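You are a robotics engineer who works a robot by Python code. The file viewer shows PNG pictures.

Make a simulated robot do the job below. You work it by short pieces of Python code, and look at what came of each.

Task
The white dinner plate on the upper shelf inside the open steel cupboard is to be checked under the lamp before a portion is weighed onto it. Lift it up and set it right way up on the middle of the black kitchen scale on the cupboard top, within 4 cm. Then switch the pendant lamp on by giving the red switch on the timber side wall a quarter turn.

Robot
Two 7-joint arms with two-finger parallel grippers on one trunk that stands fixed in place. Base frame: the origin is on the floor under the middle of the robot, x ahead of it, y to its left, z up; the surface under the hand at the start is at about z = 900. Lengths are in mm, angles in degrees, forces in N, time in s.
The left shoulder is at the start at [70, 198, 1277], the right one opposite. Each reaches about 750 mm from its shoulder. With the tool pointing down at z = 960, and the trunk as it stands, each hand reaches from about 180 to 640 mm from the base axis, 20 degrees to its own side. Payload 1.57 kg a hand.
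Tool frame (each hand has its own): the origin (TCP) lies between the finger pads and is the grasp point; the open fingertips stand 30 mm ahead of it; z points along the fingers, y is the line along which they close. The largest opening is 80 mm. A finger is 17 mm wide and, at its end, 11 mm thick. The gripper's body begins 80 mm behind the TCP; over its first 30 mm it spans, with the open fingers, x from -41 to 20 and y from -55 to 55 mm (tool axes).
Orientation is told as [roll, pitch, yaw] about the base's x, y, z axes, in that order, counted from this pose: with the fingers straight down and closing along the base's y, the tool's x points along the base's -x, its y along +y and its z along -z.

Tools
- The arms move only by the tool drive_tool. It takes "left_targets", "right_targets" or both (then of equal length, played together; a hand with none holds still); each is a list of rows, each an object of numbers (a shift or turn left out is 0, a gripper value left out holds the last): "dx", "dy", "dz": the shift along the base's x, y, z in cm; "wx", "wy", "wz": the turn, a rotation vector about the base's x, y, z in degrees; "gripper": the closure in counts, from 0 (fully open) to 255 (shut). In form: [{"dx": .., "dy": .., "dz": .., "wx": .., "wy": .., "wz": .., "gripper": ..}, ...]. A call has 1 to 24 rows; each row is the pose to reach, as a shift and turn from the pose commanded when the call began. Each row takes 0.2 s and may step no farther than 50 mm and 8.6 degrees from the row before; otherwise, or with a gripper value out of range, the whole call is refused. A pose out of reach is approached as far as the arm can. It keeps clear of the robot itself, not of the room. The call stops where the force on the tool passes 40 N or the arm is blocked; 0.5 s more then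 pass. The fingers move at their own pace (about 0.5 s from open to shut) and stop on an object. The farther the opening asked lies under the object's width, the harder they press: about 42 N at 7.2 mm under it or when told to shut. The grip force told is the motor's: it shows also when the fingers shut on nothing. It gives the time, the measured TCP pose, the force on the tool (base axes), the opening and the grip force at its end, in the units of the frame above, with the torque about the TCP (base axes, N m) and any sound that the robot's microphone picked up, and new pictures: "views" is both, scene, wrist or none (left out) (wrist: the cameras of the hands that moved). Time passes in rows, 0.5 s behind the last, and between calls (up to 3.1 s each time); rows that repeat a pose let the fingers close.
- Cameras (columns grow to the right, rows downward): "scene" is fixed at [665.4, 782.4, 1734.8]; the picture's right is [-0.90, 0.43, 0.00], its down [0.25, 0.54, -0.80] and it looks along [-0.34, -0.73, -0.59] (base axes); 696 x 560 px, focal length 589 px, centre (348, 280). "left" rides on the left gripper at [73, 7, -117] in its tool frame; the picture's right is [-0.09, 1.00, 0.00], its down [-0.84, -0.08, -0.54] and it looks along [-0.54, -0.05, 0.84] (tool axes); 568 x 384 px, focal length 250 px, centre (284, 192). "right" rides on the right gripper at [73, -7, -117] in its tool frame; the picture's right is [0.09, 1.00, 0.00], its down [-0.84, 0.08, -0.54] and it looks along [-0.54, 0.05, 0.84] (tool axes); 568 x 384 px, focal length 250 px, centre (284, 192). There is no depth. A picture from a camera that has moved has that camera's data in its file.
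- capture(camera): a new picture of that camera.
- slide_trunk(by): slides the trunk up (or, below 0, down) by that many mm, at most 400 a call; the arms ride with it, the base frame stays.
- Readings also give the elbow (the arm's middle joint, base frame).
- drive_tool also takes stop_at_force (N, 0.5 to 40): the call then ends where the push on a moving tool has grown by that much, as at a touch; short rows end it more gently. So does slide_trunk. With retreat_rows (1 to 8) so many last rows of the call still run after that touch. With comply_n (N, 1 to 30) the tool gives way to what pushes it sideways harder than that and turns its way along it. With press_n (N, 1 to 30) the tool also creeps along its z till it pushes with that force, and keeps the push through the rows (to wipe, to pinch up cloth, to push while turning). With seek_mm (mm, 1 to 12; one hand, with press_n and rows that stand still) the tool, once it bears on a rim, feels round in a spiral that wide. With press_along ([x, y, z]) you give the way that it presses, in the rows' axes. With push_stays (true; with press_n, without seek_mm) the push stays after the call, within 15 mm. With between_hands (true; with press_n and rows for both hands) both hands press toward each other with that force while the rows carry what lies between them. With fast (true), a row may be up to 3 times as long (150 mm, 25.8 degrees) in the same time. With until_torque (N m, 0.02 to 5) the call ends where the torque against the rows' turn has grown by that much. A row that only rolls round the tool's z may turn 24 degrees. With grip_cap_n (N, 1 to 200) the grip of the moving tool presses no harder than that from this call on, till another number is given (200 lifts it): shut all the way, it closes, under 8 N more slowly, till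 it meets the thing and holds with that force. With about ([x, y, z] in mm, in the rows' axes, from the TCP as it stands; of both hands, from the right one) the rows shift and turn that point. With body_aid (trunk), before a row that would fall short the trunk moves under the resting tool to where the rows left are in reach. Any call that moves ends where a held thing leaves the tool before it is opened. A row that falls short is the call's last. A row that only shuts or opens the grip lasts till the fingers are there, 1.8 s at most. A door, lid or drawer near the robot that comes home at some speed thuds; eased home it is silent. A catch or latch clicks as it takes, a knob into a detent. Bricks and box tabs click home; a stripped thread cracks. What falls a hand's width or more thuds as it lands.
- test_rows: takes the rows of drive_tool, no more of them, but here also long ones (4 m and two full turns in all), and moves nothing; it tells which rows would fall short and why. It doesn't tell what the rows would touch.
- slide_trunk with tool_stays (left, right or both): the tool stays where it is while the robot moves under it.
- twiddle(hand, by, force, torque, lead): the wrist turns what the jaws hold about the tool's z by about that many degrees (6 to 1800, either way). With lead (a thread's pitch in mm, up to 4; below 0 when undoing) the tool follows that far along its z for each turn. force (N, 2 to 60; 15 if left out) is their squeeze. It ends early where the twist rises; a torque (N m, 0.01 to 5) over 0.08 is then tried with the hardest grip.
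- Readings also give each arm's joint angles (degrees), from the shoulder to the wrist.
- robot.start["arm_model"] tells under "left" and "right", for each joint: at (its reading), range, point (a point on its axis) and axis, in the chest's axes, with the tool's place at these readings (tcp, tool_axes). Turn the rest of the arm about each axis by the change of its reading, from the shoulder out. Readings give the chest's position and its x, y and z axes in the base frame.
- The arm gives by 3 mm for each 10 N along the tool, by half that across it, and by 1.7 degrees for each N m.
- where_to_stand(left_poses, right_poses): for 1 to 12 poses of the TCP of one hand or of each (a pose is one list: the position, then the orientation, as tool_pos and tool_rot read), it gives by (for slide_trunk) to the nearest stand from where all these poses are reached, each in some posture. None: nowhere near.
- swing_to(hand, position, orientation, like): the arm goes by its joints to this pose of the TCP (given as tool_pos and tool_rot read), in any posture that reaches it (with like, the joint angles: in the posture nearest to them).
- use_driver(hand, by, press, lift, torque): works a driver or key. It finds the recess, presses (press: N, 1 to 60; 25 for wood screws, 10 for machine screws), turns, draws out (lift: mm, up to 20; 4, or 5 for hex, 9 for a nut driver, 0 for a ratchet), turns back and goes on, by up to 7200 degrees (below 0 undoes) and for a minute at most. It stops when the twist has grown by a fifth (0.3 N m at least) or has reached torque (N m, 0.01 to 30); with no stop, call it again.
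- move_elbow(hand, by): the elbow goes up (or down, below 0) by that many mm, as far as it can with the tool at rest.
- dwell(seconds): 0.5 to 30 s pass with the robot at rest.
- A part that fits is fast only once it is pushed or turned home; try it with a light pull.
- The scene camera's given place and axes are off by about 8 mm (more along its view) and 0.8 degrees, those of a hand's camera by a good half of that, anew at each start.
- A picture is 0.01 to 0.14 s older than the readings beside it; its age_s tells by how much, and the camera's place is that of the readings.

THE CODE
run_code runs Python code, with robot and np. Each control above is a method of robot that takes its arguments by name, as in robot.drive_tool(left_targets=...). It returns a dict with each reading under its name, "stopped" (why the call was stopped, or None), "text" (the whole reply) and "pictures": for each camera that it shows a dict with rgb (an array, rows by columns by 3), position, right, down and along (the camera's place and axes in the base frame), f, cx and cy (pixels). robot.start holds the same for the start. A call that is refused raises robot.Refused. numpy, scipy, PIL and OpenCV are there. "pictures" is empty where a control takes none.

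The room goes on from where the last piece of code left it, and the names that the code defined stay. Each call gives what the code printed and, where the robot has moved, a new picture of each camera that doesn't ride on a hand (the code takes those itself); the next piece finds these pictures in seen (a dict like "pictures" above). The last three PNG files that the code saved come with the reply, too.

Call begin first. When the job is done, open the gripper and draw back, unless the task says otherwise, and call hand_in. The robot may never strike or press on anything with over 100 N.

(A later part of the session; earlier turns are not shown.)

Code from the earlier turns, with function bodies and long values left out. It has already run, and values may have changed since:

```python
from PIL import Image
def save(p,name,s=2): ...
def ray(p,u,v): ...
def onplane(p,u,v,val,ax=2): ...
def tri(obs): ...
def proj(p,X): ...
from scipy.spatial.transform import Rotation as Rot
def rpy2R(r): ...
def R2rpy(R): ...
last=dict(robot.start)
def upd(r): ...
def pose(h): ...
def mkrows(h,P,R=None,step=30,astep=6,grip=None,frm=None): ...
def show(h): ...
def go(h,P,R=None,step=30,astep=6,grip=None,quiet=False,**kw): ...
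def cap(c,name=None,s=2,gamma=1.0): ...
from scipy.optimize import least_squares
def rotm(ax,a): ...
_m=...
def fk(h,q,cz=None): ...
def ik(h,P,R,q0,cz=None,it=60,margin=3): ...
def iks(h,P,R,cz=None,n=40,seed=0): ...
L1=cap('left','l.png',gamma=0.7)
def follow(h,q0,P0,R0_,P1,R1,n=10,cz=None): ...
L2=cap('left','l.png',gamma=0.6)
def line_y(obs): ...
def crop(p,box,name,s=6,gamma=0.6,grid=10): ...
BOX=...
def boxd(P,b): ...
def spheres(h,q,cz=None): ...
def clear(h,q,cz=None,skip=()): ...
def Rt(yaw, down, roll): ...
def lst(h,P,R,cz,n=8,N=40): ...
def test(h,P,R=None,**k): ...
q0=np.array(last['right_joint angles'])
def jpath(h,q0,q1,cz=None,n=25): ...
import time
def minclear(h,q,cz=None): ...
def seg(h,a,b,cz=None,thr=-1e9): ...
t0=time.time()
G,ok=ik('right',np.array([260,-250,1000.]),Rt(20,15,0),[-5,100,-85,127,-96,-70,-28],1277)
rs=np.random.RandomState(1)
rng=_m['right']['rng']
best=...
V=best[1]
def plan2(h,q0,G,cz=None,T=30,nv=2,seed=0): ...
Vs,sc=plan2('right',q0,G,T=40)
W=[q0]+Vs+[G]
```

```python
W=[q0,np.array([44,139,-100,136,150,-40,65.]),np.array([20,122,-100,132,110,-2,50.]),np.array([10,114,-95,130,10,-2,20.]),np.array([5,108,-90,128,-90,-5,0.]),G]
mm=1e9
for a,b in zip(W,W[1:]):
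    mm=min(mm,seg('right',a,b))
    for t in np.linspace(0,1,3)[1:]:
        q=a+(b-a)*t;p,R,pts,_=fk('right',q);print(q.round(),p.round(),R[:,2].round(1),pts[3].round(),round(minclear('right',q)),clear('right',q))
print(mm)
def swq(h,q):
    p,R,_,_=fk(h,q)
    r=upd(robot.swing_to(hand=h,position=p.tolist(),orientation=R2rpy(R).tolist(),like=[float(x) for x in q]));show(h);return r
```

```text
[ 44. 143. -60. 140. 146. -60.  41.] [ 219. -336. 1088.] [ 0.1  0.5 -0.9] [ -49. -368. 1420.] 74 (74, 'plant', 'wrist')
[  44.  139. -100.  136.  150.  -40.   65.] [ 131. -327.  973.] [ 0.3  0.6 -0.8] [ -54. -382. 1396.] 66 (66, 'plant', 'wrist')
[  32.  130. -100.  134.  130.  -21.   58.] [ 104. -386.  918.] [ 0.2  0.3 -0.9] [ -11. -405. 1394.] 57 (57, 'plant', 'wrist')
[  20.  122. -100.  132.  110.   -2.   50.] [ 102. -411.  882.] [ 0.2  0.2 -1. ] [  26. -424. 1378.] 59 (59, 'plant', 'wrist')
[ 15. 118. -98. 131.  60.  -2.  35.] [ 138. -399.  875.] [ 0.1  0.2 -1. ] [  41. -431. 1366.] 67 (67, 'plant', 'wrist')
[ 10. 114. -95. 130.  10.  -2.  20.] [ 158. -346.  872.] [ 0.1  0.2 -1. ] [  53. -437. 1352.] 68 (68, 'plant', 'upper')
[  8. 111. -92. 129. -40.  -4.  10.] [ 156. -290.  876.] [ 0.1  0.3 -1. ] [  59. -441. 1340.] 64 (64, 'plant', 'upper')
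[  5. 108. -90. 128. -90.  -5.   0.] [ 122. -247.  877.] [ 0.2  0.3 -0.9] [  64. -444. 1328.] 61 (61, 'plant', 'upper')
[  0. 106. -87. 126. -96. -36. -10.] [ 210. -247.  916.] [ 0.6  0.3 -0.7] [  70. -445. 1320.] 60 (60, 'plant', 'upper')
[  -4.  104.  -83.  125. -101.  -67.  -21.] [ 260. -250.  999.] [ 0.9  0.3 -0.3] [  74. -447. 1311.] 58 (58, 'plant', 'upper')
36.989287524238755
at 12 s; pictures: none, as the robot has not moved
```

```python
for q in [ (W[0]+W[1])/2 ]+W[1:]:
    r=swq('right',q)
    if r['stopped'] or np.abs(np.array(last['right_joint angles'])-q).max()>25: print('deviates');break
```

```text
right pos [220.3, -337.0, 1086.3] rot [22.2, 19.8, -51.8] F [0.2, -0.3, 0.2] M [0.02, 0.02, 0.02] open 80.0 gf 0.0 
  q [43.9, 142.9, -59.8, 139.9, 146.7, -60.0, 40.5] elb [-48.3, -366.8, 1417.4] chest [0.7, -0.4, 1276.2] stopped None
right pos [131.1, -327.6, 972.3] rot [-3.5, 38.4, -122.7] F [-0.3, -0.8, 0.3] M [-0.03, 0.02, 0.03] open 80.0 gf 0.0 
  q [43.1, 138.9, -100.1, 135.9, 151.2, -39.3, 63.5] elb [-47.3, -382.8, 1402.4] chest [-0.0, -1.3, 1277.3] stopped None
right pos [101.1, -410.7, 882.5] rot [13.2, 8.0, -73.1] F [0.6, -0.2, -0.8] M [-0.01, -0.01, 0.02] open 80.0 gf 0.0 
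  q [21.6, 122.9, -100.6, 132.0, 114.1, -3.4, 45.7] elb [25.8, -424.3, 1376.9] chest [-0.2, -0.5, 1275.6] stopped None
right pos [156.9, -344.0, 871.2] rot [2.8, -14.8, 58.2] F [0.4, 0.6, -0.5] M [0.04, -0.02, -0.04] open 80.0 gf 0.1 
  q [13.8, 114.0, -98.0, 132.2, 20.2, -4.9, 9.1] elb [46.0, -439.6, 1352.7] chest [1.0, 0.3, 1277.9] stopped None
right pos [122.6, -246.8, 877.3] rot [-20.1, 9.8, 178.3] F [0.9, -0.2, -0.3] M [0.01, -0.03, 0.03] open 80.0 gf 0.0 
  q [3.4, 108.5, -90.1, 128.8, -85.7, -6.7, -5.0] elb [66.5, -440.3, 1330.0] chest [0.5, -0.8, 1277.3] stopped None
right pos [258.7, -251.0, 1000.1] rot [0.5, 75.0, -159.3] F [-0.5, 0.7, 0.2] M [-0.02, -0.01, -0.01] open 80.0 gf 0.0 
  q [-4.4, 103.6, -83.8, 124.5, -101.6, -67.9, -21.0] elb [74.3, -444.8, 1311.9] chest [0.5, 0.3, 1280.1] stopped None
at 23 s; pictures: scene
```

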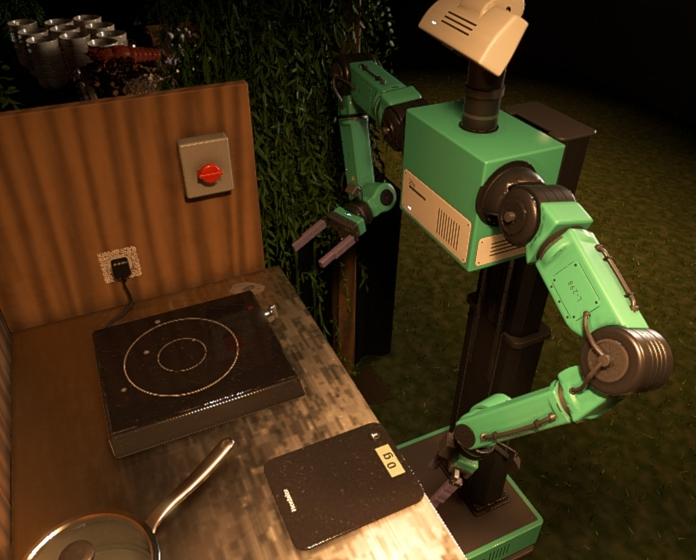

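```python
go('right',[235,-255,985],Rt(20,15,0))
ql=np.array(last['left_joint angles'])
GL,ok=ik('left',np.array([235,170,940.]),Rt(-30,25,0),[12,87,-87,136,-86,-41,-52]);print(GL,ok)
for t in np.linspace(0,1,6):
    q=ql+(GL-ql)*t;p,R,pts,_=fk('left',q);print(q.round(),p.round(),R[:,2].round(1),pts[3].round(),round(minclear('left',q)),clear('left',q))
```

```text
right pos [234.9, -254.0, 985.6] rot [-0.4, 74.9, -160.4] F [-0.4, -0.1, -0.8] M [0.0, -0.01, 0.04] open 80.0 gf 0.1 
  q [-6.6, 100.1, -86.7, 120.7, -103.7, -72.3, -21.5] elb [76.5, -446.7, 1295.1] chest [0.7, 0.7, 1280.1] stopped None
[  5.9  89.1 -93.5 123.3 -98.7 -50.8 -37.2] True
[  11.   75.  -77.  108. -164.   22. -140.] [212. 241. 752.] [ 0.3 -0.2 -0.9] [  92.  434. 1191.] 77 (77, 'top', 'body')
[  10.   78.  -80.  111. -151.    7. -119.] [178. 184. 783.] [ 0.3 -0.5 -0.9] [  87.  438. 1202.] 107 (107, 'scale', 'fore')
[   9.   80.  -84.  114. -138.   -7.  -99.] [167. 143. 828.] [ 0.3 -0.6 -0.7] [  82.  442. 1213.] 109 (112, 'col', 'cam')
[   8.   83.  -87.  117. -125.  -22.  -78.] [180. 125. 874.] [ 0.4 -0.7 -0.6] [  77.  445. 1224.] 77 (121, 'col', 'cam')
[   7.   86.  -90.  120. -112.  -36.  -58.] [206. 134. 913.] [ 0.6 -0.6 -0.5] [  73.  447. 1236.] 45 (96, 'chest', 'cam')
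[  6.  89. -93. 123. -99. -51. -37.] [235. 170. 940.] [ 0.8 -0.5 -0.4] [  70.  449. 1249.] 28 (102, 'chest', 'cam')
at 24 s; pictures: scene
```

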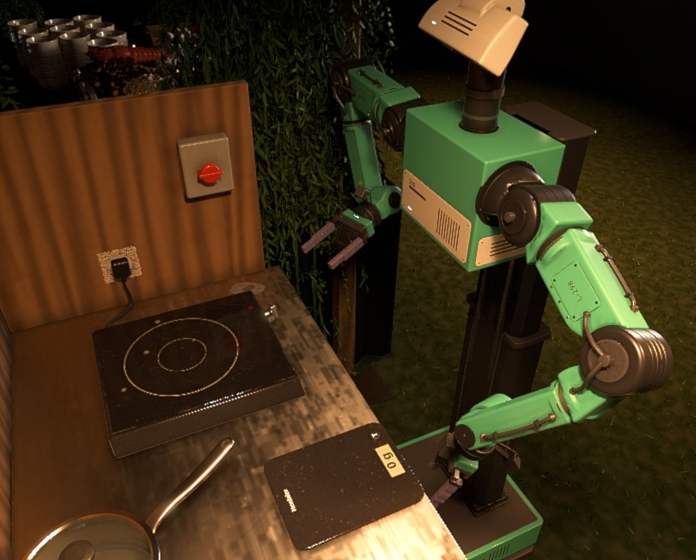

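```python
GL,ok=ik('left',np.array([225,170,940.]),Rt(-30,25,0),GL)
swq('left',GL)
r=upd(robot.slide_trunk(by=-300));show('left');show('right')
L3=cap('left','l.png',gamma=0.6);R3=cap('right','r.png',gamma=0.6)
```

```text
left pos [224.5, 169.2, 941.0] rot [-0.6, 65.1, 149.6] F [-0.6, -0.1, 0.5] M [0.01, 0.0, -0.03] open 80.1 gf 0.1 
  q [5.1, 89.5, -95.4, 123.6, -100.0, -53.1, -37.8] elb [70.5, 446.5, 1250.1] chest [0.1, 0.3, 1280.1] stopped None
left pos [224.5, 168.0, 640.5] rot [-0.2, 64.9, 149.8] F [-0.1, 0.2, -0.3] M [0.02, -0.01, 0.02] open 80.1 gf 0.2 
  q [6.7, 89.7, -96.9, 123.8, -100.0, -53.0, -37.7] elb [69.5, 450.0, 952.5] chest [0.7, 0.8, 979.5] stopped None
right pos [236.1, -254.9, 686.4] rot [-0.4, 75.0, -160.4] F [-0.6, -0.1, 0.1] M [0.0, 0.0, -0.03] open 80.0 gf 0.1 
  q [-7.8, 100.2, -85.6, 120.8, -103.6, -72.5, -21.5] elb [74.1, -447.7, 998.6] chest [0.7, 0.8, 979.5] stopped None
at 31 s; pictures: scene, l.png, r.png
```

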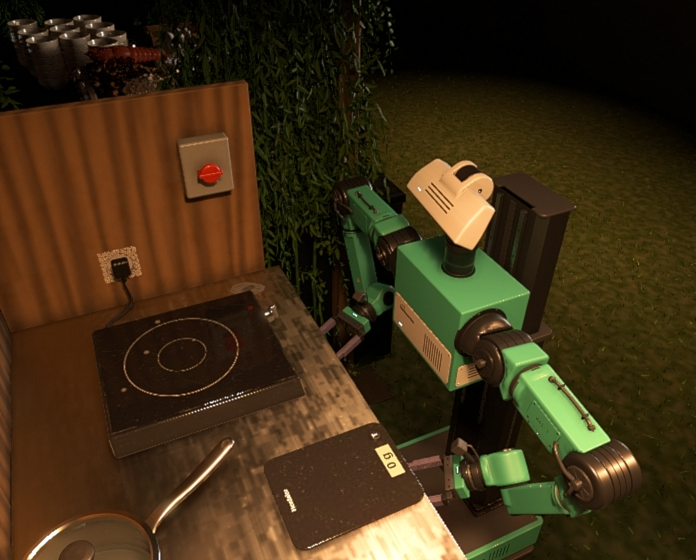

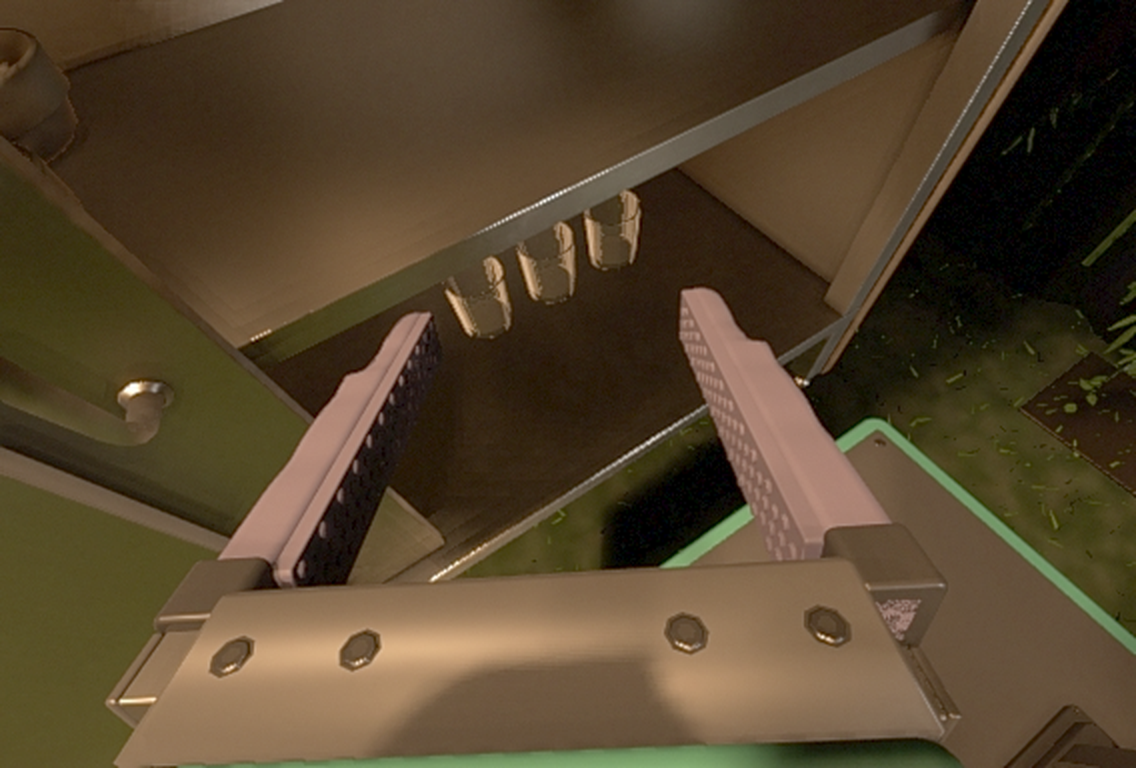

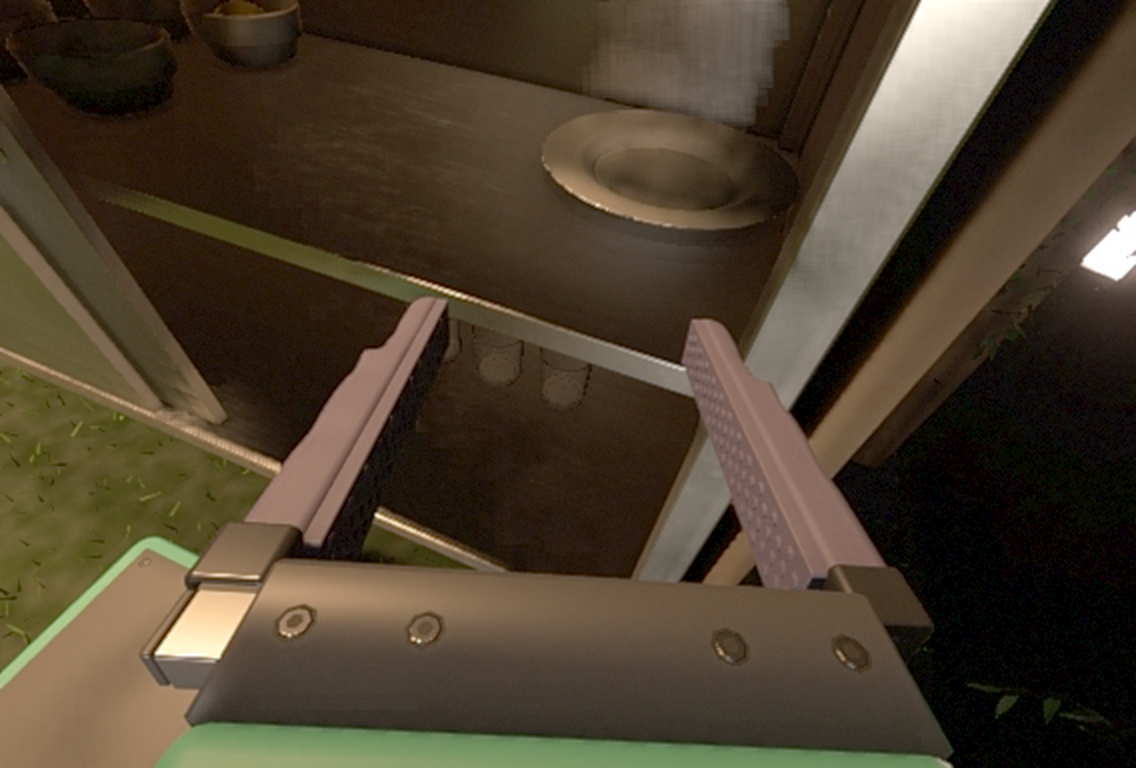

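```python
go('left',[290,130,660],Rt(-35,5,0))
L4=cap('left','l.png',gamma=0.6)
crop(R3,(260,40,410,130),'c.png',s=8)
```

```text
left pos [289.4, 132.0, 660.2] rot [1.7, 84.9, 146.4] F [-0.3, 0.5, 0.1] M [-0.02, 0.0, 0.02] open 80.1 gf 0.1 
  q [13.4, 76.9, -90.2, 111.5, -112.4, -56.7, -25.0] elb [89.4, 434.6, 900.1] chest [0.9, 0.8, 979.5] stopped None
at 32 s; pictures: scene, l.png, c.png
```

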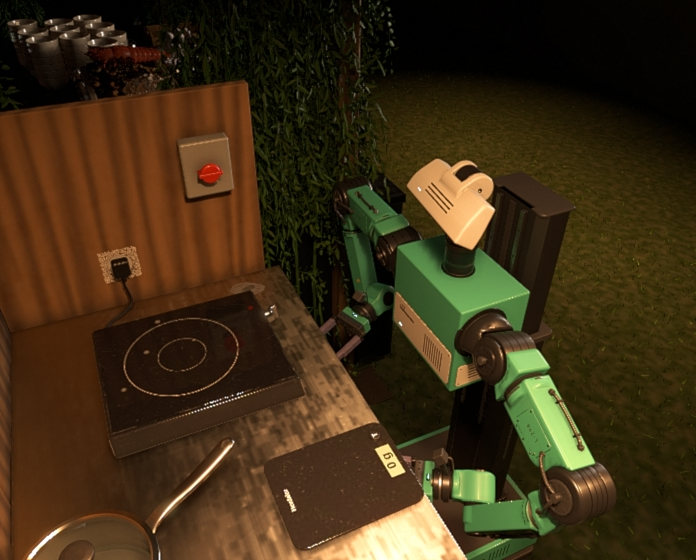

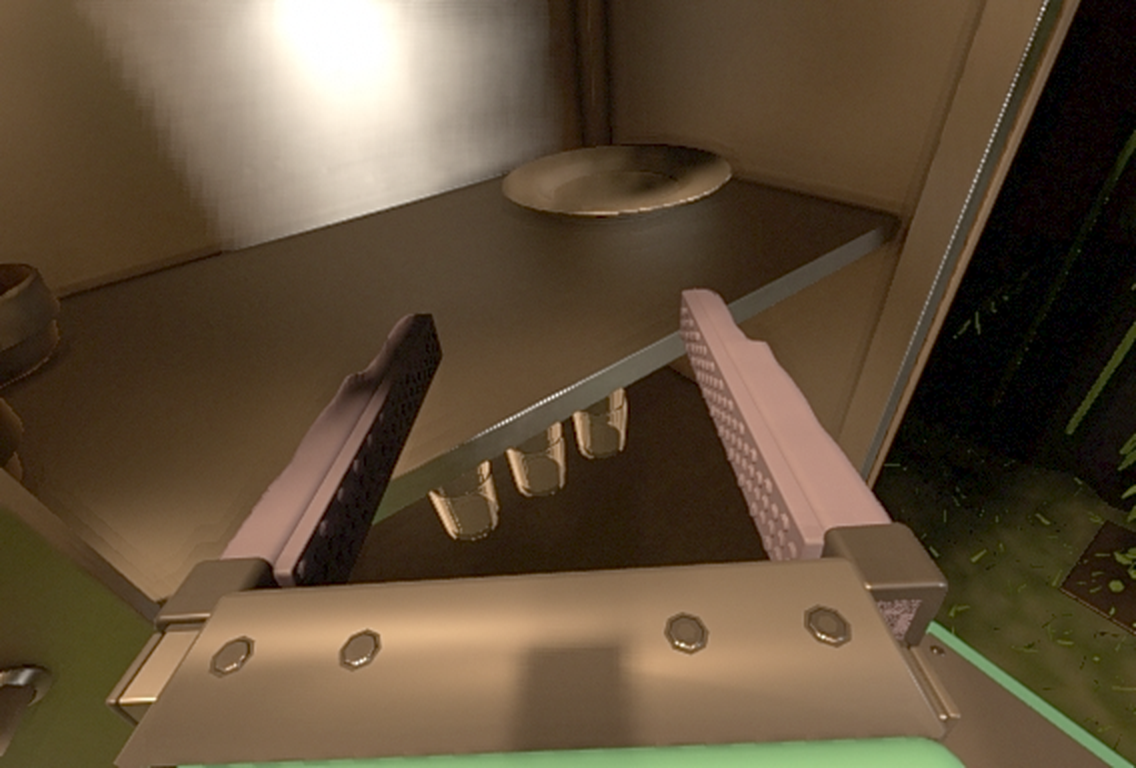

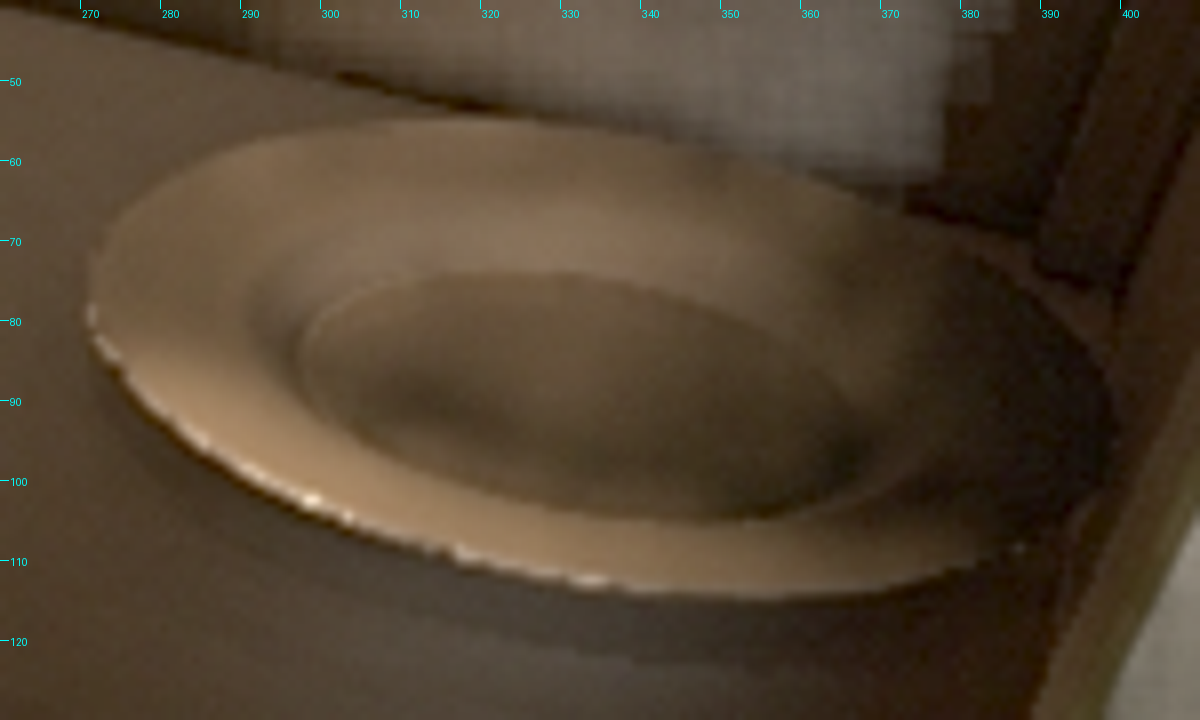

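```python
def fitc(obs,x0,fixz=None,fixr=None):
    def f(x):
        z=x[2] if fixz is None else fixz; r=x[3] if fixr is None else fixr
        out=[]
        th=np.linspace(0,2*np.pi,720)
        C=np.c_[x[0]+r*np.cos(th),x[1]+r*np.sin(th),np.full_like(th,z)]
        for p,uvs in obs:
            d=C-np.array(p['position']);zz=d@p['along'];U=np.c_[p['cx']+p['f']*(d@p['right'])/zz,p['cy']+p['f']*(d@p['down'])/zz]
            for uv in uvs:
                i=np.linalg.norm(U[:-1]-uv,axis=1).argmin();t=U[i+1]-U[i];t/=np.linalg.norm(t)
                out.append(t[0]*(uv[1]-U[i][1])-t[1]*(uv[0]-U[i][0]))
        return np.array(out)
    s=least_squares(f,x0,diff_step=1e-4);return s.x,np.sqrt(np.mean(s.fun**2))
def cp(pts,box,s): return [(box[0]+u/s,box[1]+v/s) for u,v in pts]
rim3=cp([(88,290),(150,190),(300,135),(480,118),(700,145),(900,215),(1060,320),(1118,440),(1020,550),(780,597),(590,585),(310,505),(180,425)],(260,40),8)
rim2=cp([(247,365),(300,315),(400,283),(530,270),(660,288),(750,325),(780,368),(740,415),(650,450),(520,462),(400,450),(300,425)],(180,200),6)
rim4=[(u/2,v/2) for u,v in[(502,186),(540,160),(600,147),(660,144),(715,155),(732,173),(700,196),(650,210),(590,215),(530,208)]]
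print(fitc([(R3,rim3),(L2,rim2),(L4,rim4)],[680,-210,560,130]))
print(fitc([(L2,rim2),(L4,rim4)],[680,-210,560,130]))
well3=cp([(297,360),(350,300),(500,270),(680,290),(820,370),(870,450)],(260,40),8)
print('shelf',line_y([(L1,160/2,297/2),(L1,550/2,260/2),(L2,415/2,430/2),(L2,757/2,240/2),(L3,240/2,346/2),(L3,940/2,10/2),(R3,120/2,190/2),(R3,683/2,367/2),(L4,885/2,222/2),(L4,480/2,436/2)]))
print('shelf low',line_y([(L3,275/2,364/2),(L3,940/2,36/2),(R3,160/2,221/2),(R3,683/2,392/2),(L4,885/2,242/2),(L4,480/2,463/2),(L2,750/2,222/2),(L2,420/2,415/2)]))
print('bowl',onplane(R3,125/2,112/2,537),onplane(R3,258/2,68/2,537),onplane(L4,50/2,355/2,537))
print('post',tri([(R3,640/2,575/2),(L3,826/2,298/2)]),[onplane(R3,800/2,200/2,x,0) for x in (350,380,400)],[onplane(L4,905/2,220/2,x,0) for x in (350,380,400)])
print('door',tri([(R3,224/2,420/2),(L3,443/2,543/2)]))
```

```text
(array([ 677.4, -207. ,  568.2,  134.5]), np.float64(0.889167355821646))
(array([ 639.1, -172.1,  585.3,  124.7]), np.float64(0.4402776612013945))
shelf (array([401.4, 547.8]), array([ 2.3, -0.7, -4.4, -3.7,  1.4,  1.8, -4.8,  0.4,  5.3,  2.5]))
shelf low (array([382.3, 545.4]), array([-0.7, -1.6, -3.8, -0.6,  4.3,  4.3, -1.5, -0.3]))
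bowl [527.  374.7 537. ] [716.8 371.4 537. ] [763.2 365.5 537. ]
post (array([ 397.6, -323.2,  198.7]), array([10.3, 10.3])) [array([ 350. , -304.5,  699. ]), array([ 380. , -308.2,  686.2]), array([ 400. , -310.6,  677.7])] [array([ 350. , -203.4,  594.7]), array([ 380. , -279.5,  565.9]), array([ 400. , -330.3,  546.7])]
door (array([387.8, 284.3, 188.4]), array([3.9, 3.9]))
at 32 s; pictures: none, as the robot has not moved
```

```python
test('right',[245,-200,650],Rt(0,8,90))
print(follow('right',last['right_joint angles'],*pose('right'),[245,-200,650],Rt(0,8,90))[:2])
go('right',[245,-200,650],Rt(0,8,90),astep=7)
def rotsave(p,name,k,gamma=0.6,s=2):
    a=(np.rot90(p['rgb'],k).astype(float)/255)**gamma*255
    im=Image.fromarray(a.astype(np.uint8));im.resize((im.width*s,im.height*s),Image.LANCZOS).save(name)
R4=cap('right','r.png',gamma=0.6)
```

```text
T: every row is in reach
(array([ -9.9,  68.4, -85.8, 112.4, -89.7, -87.4,  46.1]), True)
right pos [242.9, -200.0, 650.2] rot [-82.0, -0.3, 90.0] F [0.5, -0.1, -0.7] M [0.0, -0.02, 0.01] open 80.0 gf 0.0 
  q [-11.6, 67.8, -84.5, 112.2, -90.5, -87.6, 45.9] elb [43.6, -416.9, 864.8] chest [0.8, 1.1, 979.6] stopped None
at 36 s; pictures: scene, r.png
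```

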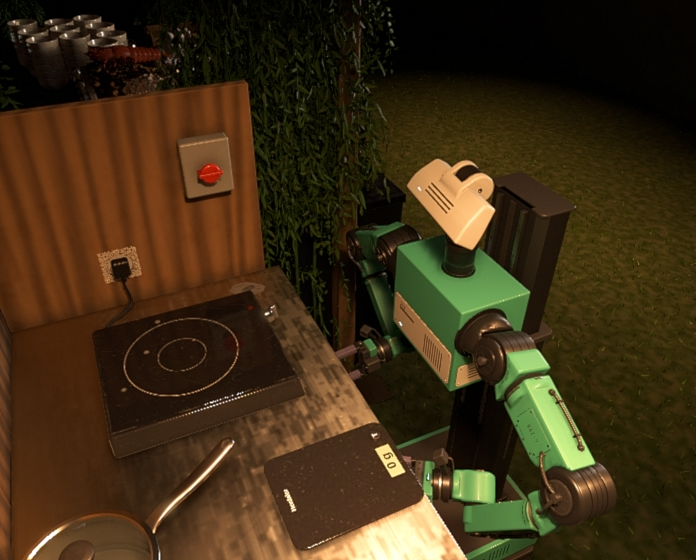

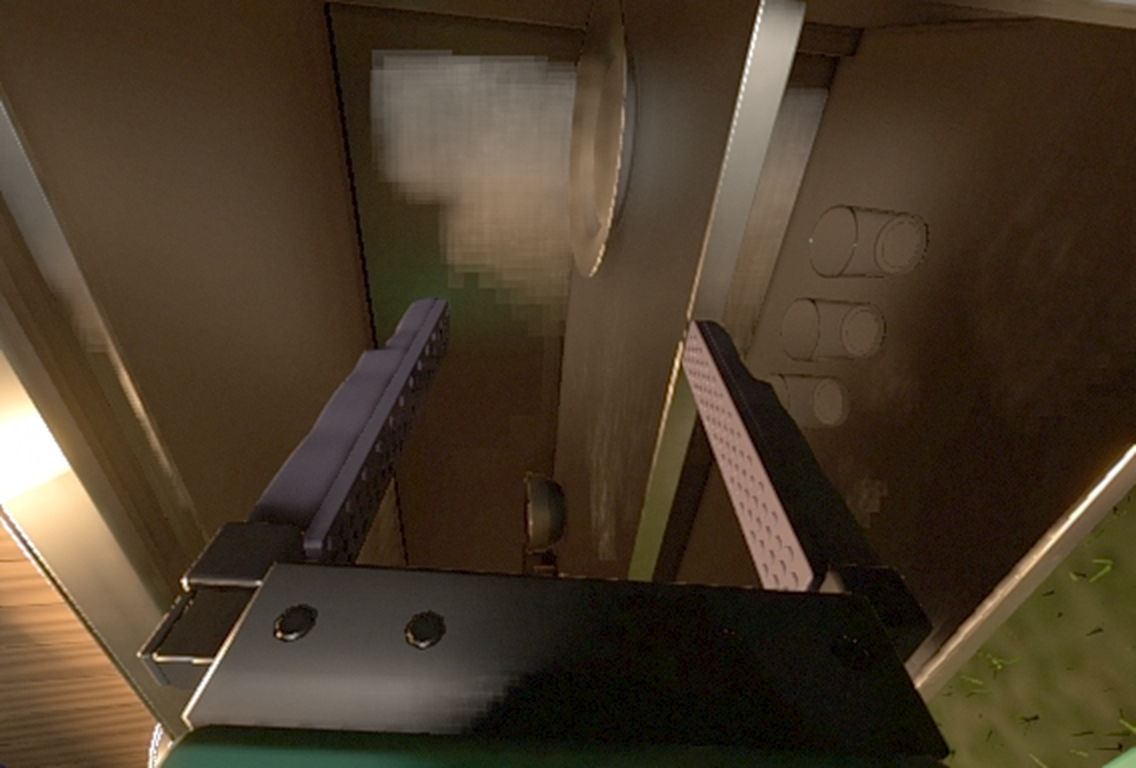

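```python
print('top edge',[onplane(R4,u/2,v/2,313,0) for u,v in[(3,510),(70,468),(0,365)]])
print('track',[onplane(R4,u/2,v/2,x,0) for u,v in[(200,540),(5,95)] for x in(350,400)])
print('ceil',[onplane(R4,u/2,v/2,886,0) for u,v in[(327,5),(375,345),(560,400)]])
top=[(L1,160/2,297/2),(L1,550/2,260/2),(L2,415/2,430/2),(L2,757/2,240/2),(L3,240/2,346/2),(L3,940/2,10/2),(R3,120/2,190/2),(R3,683/2,367/2),(L4,885/2,222/2),(L4,480/2,436/2),(R4,760/2,3/2),(R4,690/2,320/2),(R4,632/2,575/2)]
print('shelf',line_y(top))
print('shelf low',line_y([(L3,275/2,364/2),(L3,940/2,36/2),(R3,160/2,221/2),(R3,683/2,392/2),(L4,885/2,242/2),(L4,480/2,463/2),(L2,750/2,222/2),(L2,420/2,415/2),(R4,805/2,5/2),(R4,725/2,315/2),(R4,652/2,578/2)]))
crop(R4,(270,0,340,150),'c.png',s=8)
```

```text
top edge [array([313. , -85.1, 882.9]), array([ 313. , -108.5,  848.1]), array([ 313. , -159.6,  850.7])]
track [array([350. , -17.5, 839.2]), array([400. ,  39.5, 876.5]), array([ 350. , -245.6,  836. ]), array([ 400. , -239.8,  872.5])]
ceil [array([ 886. , -303.6,  853.9]), array([886. , 145.2, 852.6]), array([886. , 258.4, 535.8])]
shelf (array([403.4, 545.1]), array([ 1.3, -1.7, -4. , -3.3,  2.2,  2.6, -4.1,  1.1,  5.9,  3.1,  1.7,
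       -1.1, -4. ]))
shelf low (array([406.1, 520.8]), array([ 1. , -0.1, -3.8, -0.2,  4.5,  4.4, -3.1, -1.7,  1.9, -1.2, -1.8]))
at 36 s; pictures: c.png
```

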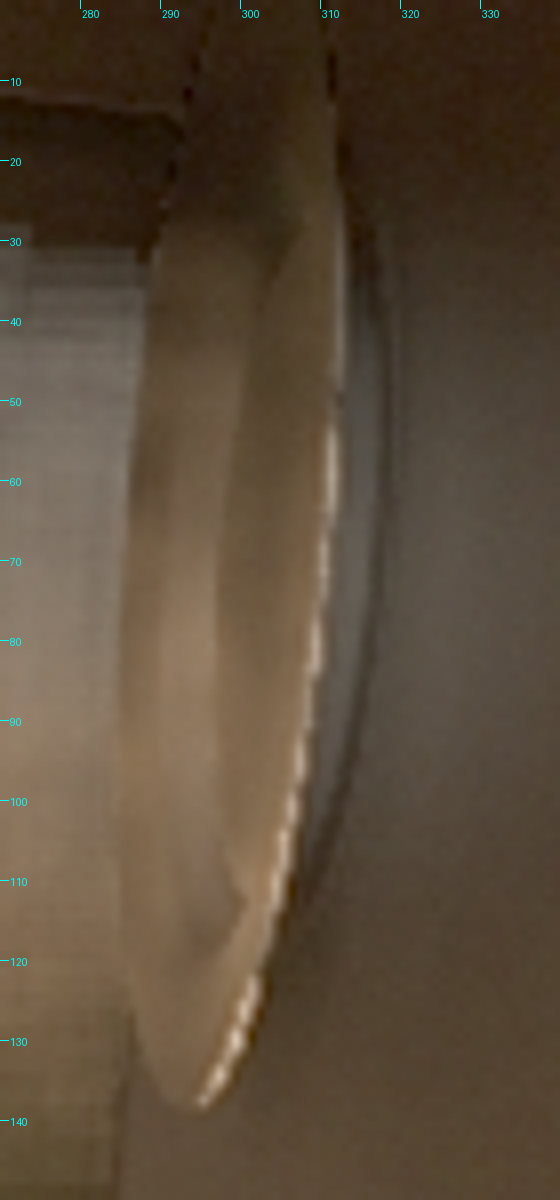

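```python
BOX['top']=(313,915,-355,1000,825,900);BOX['shelf']=(402,890,-355,1000,518,546);BOX['cside']=(335,915,-400,-305,0,900);BOX['bowls']=(460,800,290,600,545,640)
def chain(h,steps,q=None,P=None,R=None,cz=None):
    q=np.array(last[h+'_joint angles']) if q is None else q
    P,R=pose(h) if P is None else (P,R)
    cz=last['chest position'][2] if cz is None else cz
    for P1,R1,cz1 in steps:
        w=Rot.from_matrix(R1@R.T).as_rotvec();worst=(1e9,);allok=True
        for t in np.linspace(0,1,13)[1:]:
            c=cz+(cz1-cz)*t
            q,ok=ik(h,np.array(P)+(np.array(P1)-np.array(P))*t,Rot.from_rotvec(w*t).as_matrix()@R,q,c);allok&=ok
            worst=min(worst,clear(h,q,c))
        pts=fk(h,q,cz1)[2];print(np.round(P1),cz1,allok,q.round(),'e',pts[3].round(),'w',pts[5].round(),worst)
        P,R,cz=P1,R1,cz1
    return q
Rd=Rt(-35,33,0);tip=lambda p,R:np.array(p)-30*R[:,2]
for c in (850,820):
  chain('left',[([380,50,640],Rt(-35,20,0),980),([430,10,630],Rt(-35,25,0),c),(tip([560,-125,610],Rd),Rd,c),(tip([635,-179,560],Rd),Rd,c),(tip([430,20,560],Rd),Rd,c)])
  print()
```

```text
[380  50 640] 980 True [ 19.  59. -83. 111. -74. -32. -60.] e [122. 401. 839.] w [218. 163. 712.] (53, 'top', 'cam')
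[430  10 630] 850 True [  41.   56.  -87.  133.  -18.  -45. -104.] e [176. 392. 729.] w [274. 119. 719.] (53, 'top', 'cam')
[ 539. -111.  626.] 850 True [  60.   20.  -88.   99.   12.  -51. -116.] e [280. 260. 729.] w [395. -10. 741.] (-8, 'door', 'elbow')
[ 614. -165.  576.] 850 True [  61.   -3.  -90.   57.   16.  -32. -120.] e [285. 161. 730.] w [470. -64. 691.] (-7, 'door', 'elbow')
[409.  34. 576.] 850 True [  38.   60.  -89.  132.  -17.  -44. -105.] e [160. 403. 733.] w [265. 135. 691.] (2, 'door', 'elbow')

[380  50 640] 980 True [ 19.  59. -83. 111. -74. -32. -60.] e [122. 401. 839.] w [218. 163. 712.] (53, 'top', 'cam')
[430  10 630] 820 True [  45.   57.  -85.  138.  -12.  -49. -107.] e [182. 395. 709.] w [274. 119. 719.] (53, 'top', 'cam')
[ 539. -111.  626.] 820 True [  63.   20.  -86.  102.   16.  -54. -118.] e [286. 261. 711.] w [395. -10. 741.] (-13, 'door', 'elbow')
[ 614. -165.  576.] 820 True [  64.   -1.  -89.   63.   20.  -36. -122.] e [292. 170. 711.] w [470. -64. 691.] (-12, 'door', 'elbow')
[409.  34. 576.] 820 True [  41.   62.  -89.  138.  -10.  -47. -109.] e [163. 407. 714.] w [265. 135. 691.] (-3, 'door', 'elbow')
at 36 s; pictures: none, as the robot has not moved
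```

```python
print('handle',tri([(L2,900/2,348/2),(L3,145/2,392/2),(L4,18/2,680/2),(L1,598/2,272/2)]),tri([(L2,812/2,172/2),(L1,588/2,200/2)]))
print('handle bar',[onplane(L3,u/2,v/2,320,1) for u,v in[(135,432),(10,375)]])
BOX['door']=(375,400,272,1000,100,900);BOX['door2']=(345,380,358,1000,100,900);BOX['handle']=(330,380,306,334,480,705)
for c in (870,):
  o=iks('left',[400,30,630],Rt(-35,25,0),c,n=80)
  o=[x for x in o if abs(x[1][4])<90 and x[1][2]<30 and x[0]>6]
  o.sort(key=lambda x:x[2][3][2])
  for mg,q,pts in o[::max(1,len(o)//4)]:
    print(q.round(),pts[3].round())
    chain('left',[(tip([560,-125,610],Rd),Rd,c),(tip([635,-179,560],Rd),Rd,c),(tip([430,20,560],Rd),Rd,c)],q=q,P=np.array([400,30,630.]),R=Rt(-35,25,0),cz=c)
```

```text
handle (array([385.9, 316.6, 610.2]), array([58.9, 36.6, 34.6, 15.9])) (array([311.3, 318. , 614.5]), array([0., 0.]))
handle bar [array([342.9, 320. , 582. ]), array([337.3, 320. , 634. ])]
[  -9.   43.  -47.  138.  -16.  -41. -139.] [ 57. 357. 674.]
[ 539. -111.  626.] 870 True [  31.    6.  -59.   95.    2.  -55. -147.] e [211. 204. 664.] w [395. -10. 741.] (34, 'top', 'wrist')
[ 614. -165.  576.] 870 True [  44.  -12.  -61.   50.    5.  -33. -146.] e [245. 123. 710.] w [470. -64. 691.] (21, 'chest', 'upper')
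[409.  34. 576.] 870 True [  -3.   43.  -51.  130.   -9.  -43. -140.] e [ 75. 355. 673.] w [265. 135. 691.] (22, 'chest', 'upper')
[   2.   53.  -57.  136.  -22.  -40. -123.] [ 91. 385. 701.]
[ 539. -111.  626.] 870 True [  39.   12.  -67.   95.    5.  -53. -137.] e [233. 227. 682.] w [395. -10. 741.] (34, 'top', 'wrist')
[ 614. -165.  576.] 870 True [  48.   -9.  -70.   51.    8.  -32. -138.] e [256. 135. 717.] w [470. -64. 691.] (32, 'chest', 'upper')
[409.  34. 576.] 870 True [   7.   51.  -61.  130.  -14.  -42. -127.] e [105. 378. 696.] w [265. 135. 691.] (37, 'chest', 'upper')
[  13.   58.  -67.  136.  -25.  -41. -112.] [113. 398. 722.]
[ 539. -111.  626.] 870 True [  45.   15.  -74.   96.    7.  -52. -130.] e [248. 240. 700.] w [395. -10. 741.] (34, 'handle', 'elbow')
[ 614. -165.  576.] 870 True [  52.   -7.  -77.   52.   10.  -31. -132.] e [264. 142. 724.] w [470. -64. 691.] (34, 'top', 'elbow')
[409.  34. 576.] 870 True [  16.   55.  -70.  129.  -16.  -42. -118.] e [124. 389. 713.] w [265. 135. 691.] (42, 'handle', 'elbow')
[  28.   62.  -82.  135.  -29.  -42. -101.] [139. 407. 747.]
[ 539. -111.  626.] 870 True [  54.   19.  -84.   96.    8.  -49. -119.] e [268. 254. 727.] w [395. -10. 741.] (24, 'handle', 'elbow')
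[ 614. -165.  576.] 870 True [  57.   -5.  -87.   52.   12.  -29. -122.] e [275. 151. 737.] w [470. -64. 691.] (17, 'top', 'elbow')
[409.  34. 576.] 870 True [  29.   58.  -84.  128.  -19.  -41. -107.] e [148. 397. 736.] w [265. 135. 691.] (26, 'handle', 'elbow')
[  68.   62. -121.  134.  -34.  -45.  -79.] [192. 410. 806.]
[ 539. -111.  626.] 870 True [  80.   19. -113.   96.    9.  -41.  -89.] e [307. 259. 817.] w [395. -10. 741.] (-52, 'top', 'elbow')
[ 614. -165.  576.] 870 True [  72.   -4. -114.   53.   15.  -23.  -93.] e [299. 157. 782.] w [470. -64. 691.] (-55, 'top', 'elbow')
[409.  34. 576.] 870 True [  66.   58. -120.  127.  -26.  -43.  -83.] e [203. 399. 795.] w [265. 135. 691.] (-34, 'top', 'elbow')
at 36 s; pictures: none, as the robot has not moved
```

```python
go('left',[390,40,635],Rt(-35,24,0),grip=130)
r=upd(robot.slide_trunk(by=-110,tool_stays='left'));show('left');show('right')
print(clear('left',last['left_joint angles']))
L5=cap('left','l.png',gamma=0.6);R5=cap('right','r.png',gamma=0.6)
```

```text
left pos [391.3, 41.7, 635.3] rot [0.3, 66.5, 145.6] F [-0.9, 0.2, -0.5] M [0.0, 0.0, -0.02] open 38.9 gf 0.0 
  q [17.7, 57.0, -79.8, 112.2, -62.2, -30.2, -72.4] elb [126.3, 395.4, 827.6] chest [1.2, -0.0, 974.6] stopped None
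left pos [392.5, 40.3, 635.3] rot [-0.8, 66.3, 144.5] F [-0.7, -0.2, 0.1] M [0.02, -0.01, 0.04] open 38.9 gf 0.0 
  q [27.8, 66.8, -82.7, 136.9, -34.8, -39.8, -95.5] elb [128.5, 416.9, 765.1] chest [-0.1, -0.5, 870.6] stopped None
right pos [242.2, -199.4, 539.3] rot [-82.0, -0.2, 90.1] F [0.0, -1.2, 0.2] M [-0.02, 0.01, 0.01] open 80.0 gf 0.1 
  q [-9.9, 67.8, -86.6, 112.0, -90.1, -88.3, 45.9] elb [50.4, -420.1, 753.6] chest [-0.1, -0.5, 870.6] stopped None
(50, 'top', 'cam')
at 39 s; pictures: scene, l.png, r.png
```

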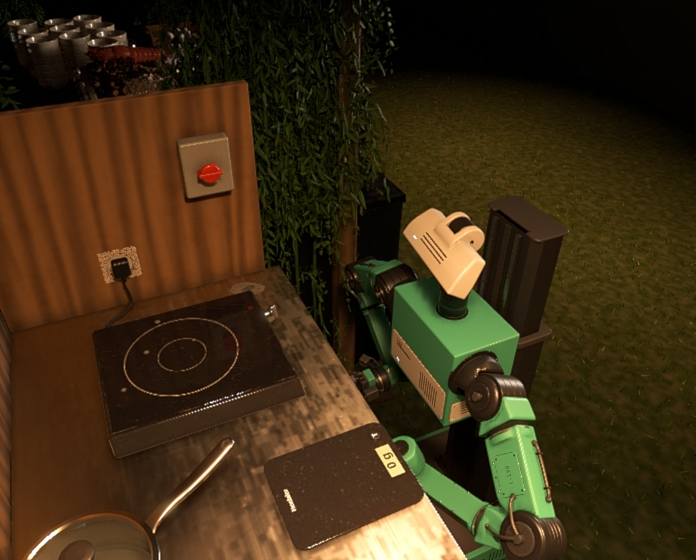

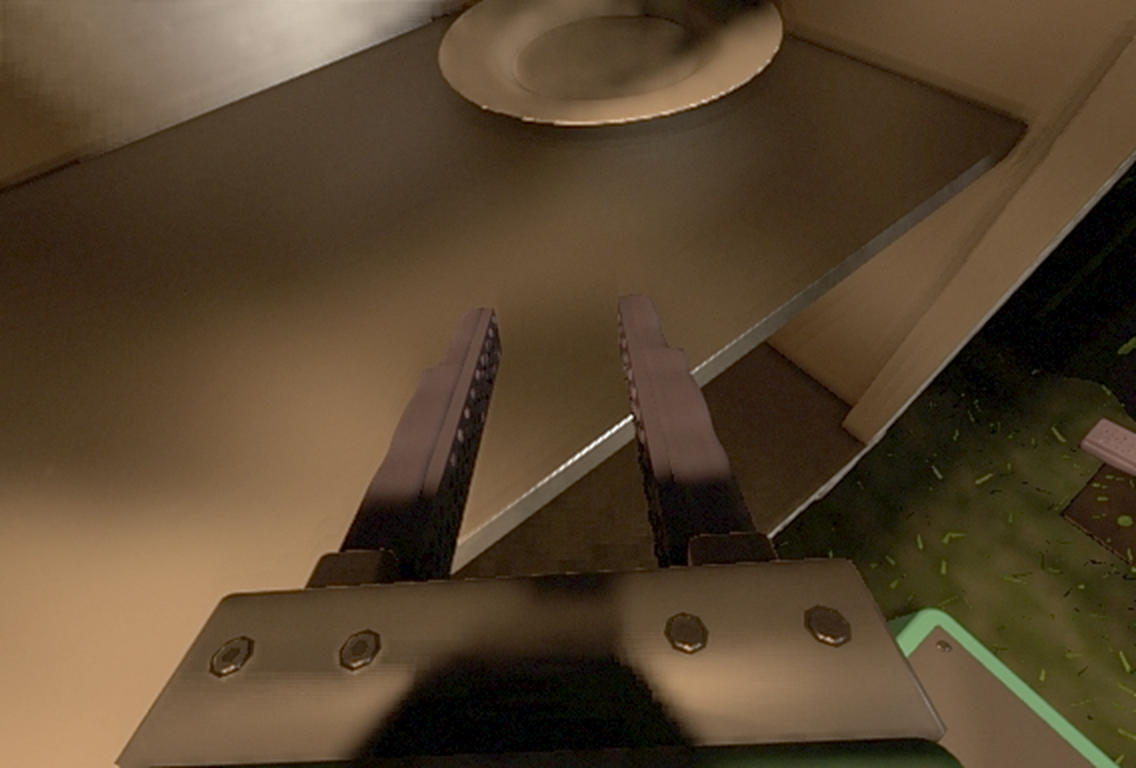

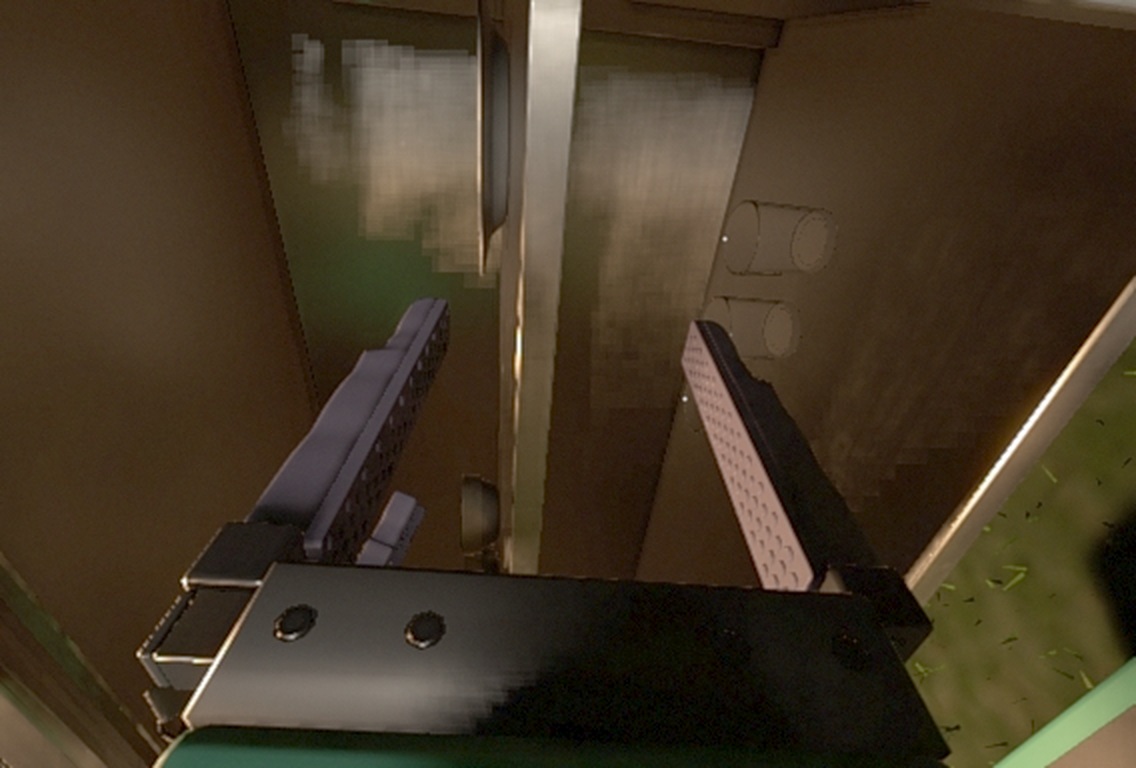

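```python
crop(R5,(225,0,295,150),'c.png',s=8)
r=upd(robot.move_elbow(hand='left',by=-62));show('left')
go('left',tip([470,-10,580],Rd),Rd)
print(clear('left',last['left_joint angles']))
p,R=pose('left')
r=go('left',p+[0,0,-45],Rd,step=5,stop_at_force=4)
p,R=pose('left');print('lowest tip corner',(p+R@[-8.5,0,30]))
R6=cap('right');crop(R6,(170,130,310,290),'c2.png',s=6)
```

```text
left pos [391.7, 41.6, 634.4] rot [-0.6, 66.2, 144.6] F [0.4, 0.9, 0.0] M [-0.03, 0.0, -0.03] open 38.9 gf 0.1 
  q [-8.0, 53.4, -48.8, 139.4, -23.6, -37.3, -125.6] elb [65.1, 390.2, 701.2] chest [0.5, 0.9, 868.7] stopped None
left pos [448.6, 3.0, 596.6] rot [0.3, 57.3, 145.5] F [0.6, 0.2, -0.3] M [-0.01, 0.0, 0.01] open 38.9 gf 0.1 
  q [14.6, 39.9, -60.2, 125.7, -4.3, -48.7, -135.4] elb [138.8, 340.5, 672.6] chest [0.7, 0.7, 868.7] stopped None
(65, 'top', 'wrist')
left pos [447.5, 2.1, 568.3] rot [0.4, 56.9, 145.3] F [-0.7, 0.5, 1.1] M [-0.01, 0.01, 0.01] open 38.9 gf 0.0 
  q [12.1, 38.9, -60.0, 121.4, -6.7, -44.4, -135.4] elb [127.8, 336.3, 666.7] chest [1.6, -0.7, 867.0] stopped stopped in row 8 (left hand): the force on the tool changed by as much as was asked; the commanded pose now lies on the row's line, as far along as the tool got
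lowest tip corner [464.2  -9.7 544.8]
at 44 s; pictures: scene, c.png, c2.png
```

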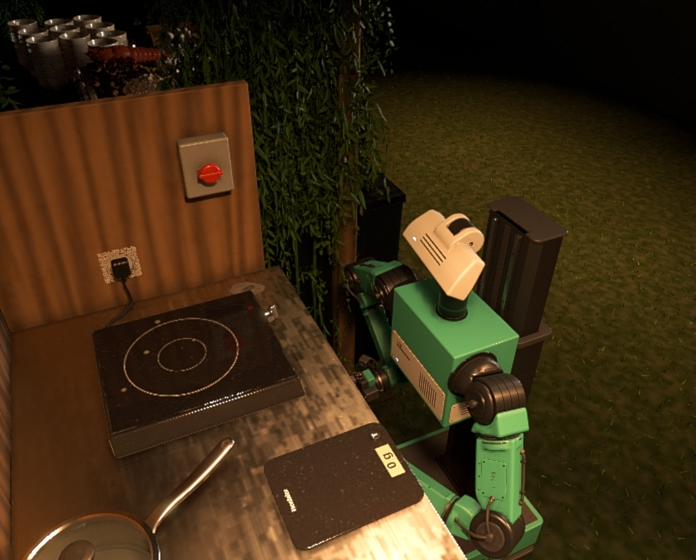

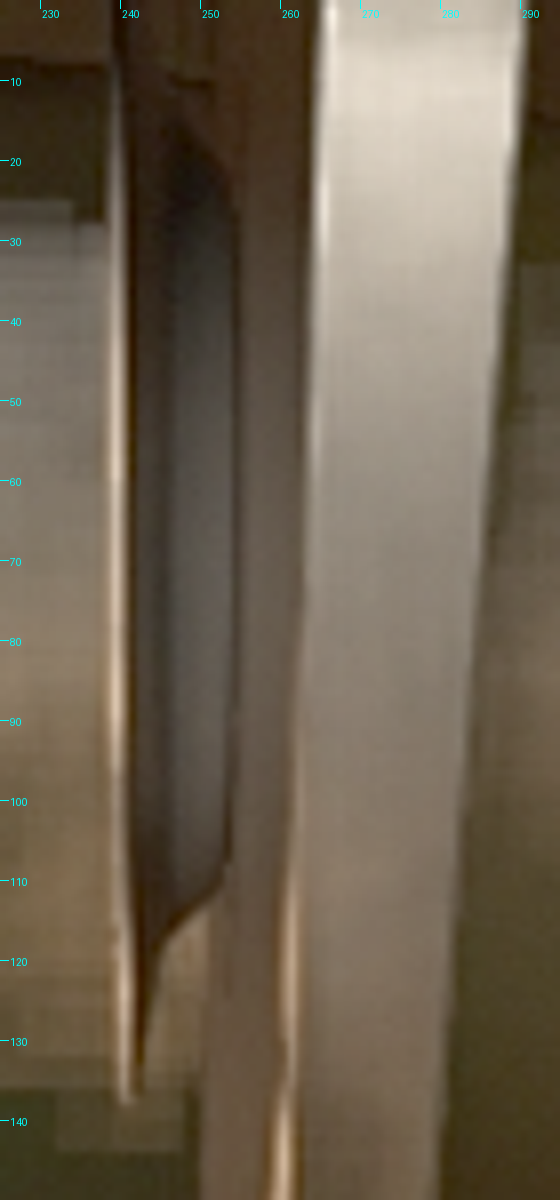

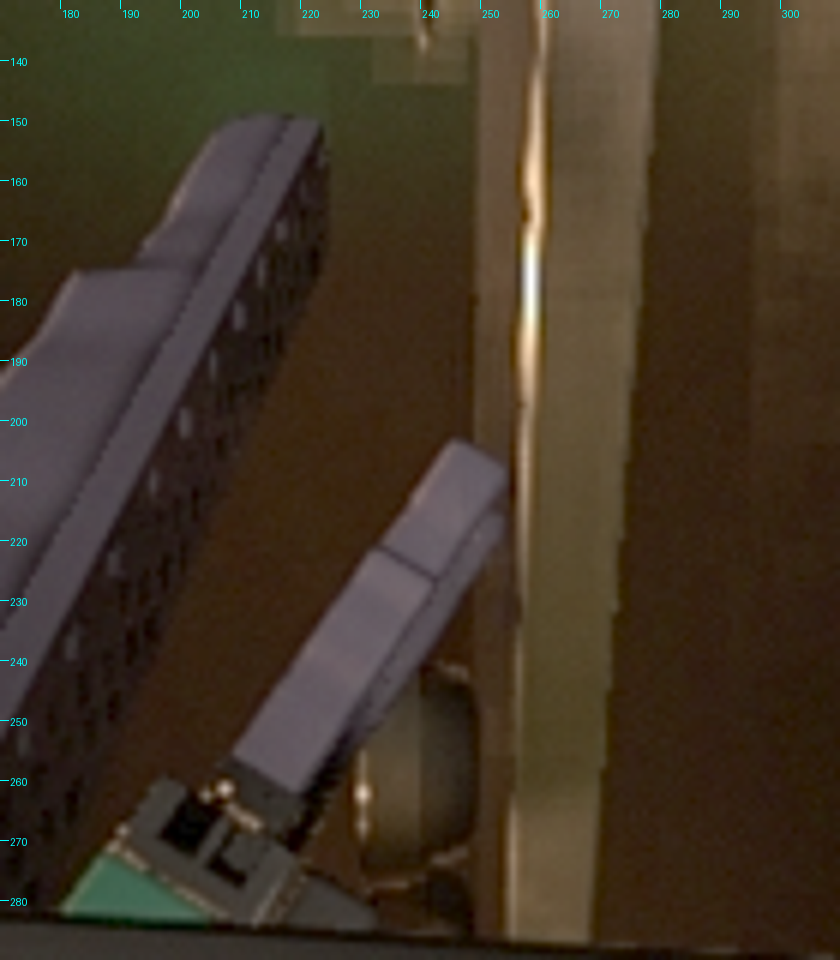

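```python
go('left',tip([480,-30,600],Rd),Rd,quiet=True)
go('left',tip([560,-125,610],Rd),Rd);print(clear('left',last['left_joint angles']))
L6=cap('left','l.png',gamma=0.6)
test('left',tip([643,-183,555],Rd),Rd)
```

```text
left pos [540.2, -108.2, 627.6] rot [-0.5, 57.1, 144.5] F [-0.7, -1.0, 0.8] M [0.01, 0.02, 0.02] open 38.9 gf 0.0 
  q [36.7, 11.7, -64.9, 97.0, 4.6, -54.2, -139.7] elb [232.2, 224.1, 675.3] chest [1.2, -0.3, 868.4] stopped None
(32, 'top', 'wrist')
  T: every row is in reach
at 47 s; pictures: scene, l.png
```

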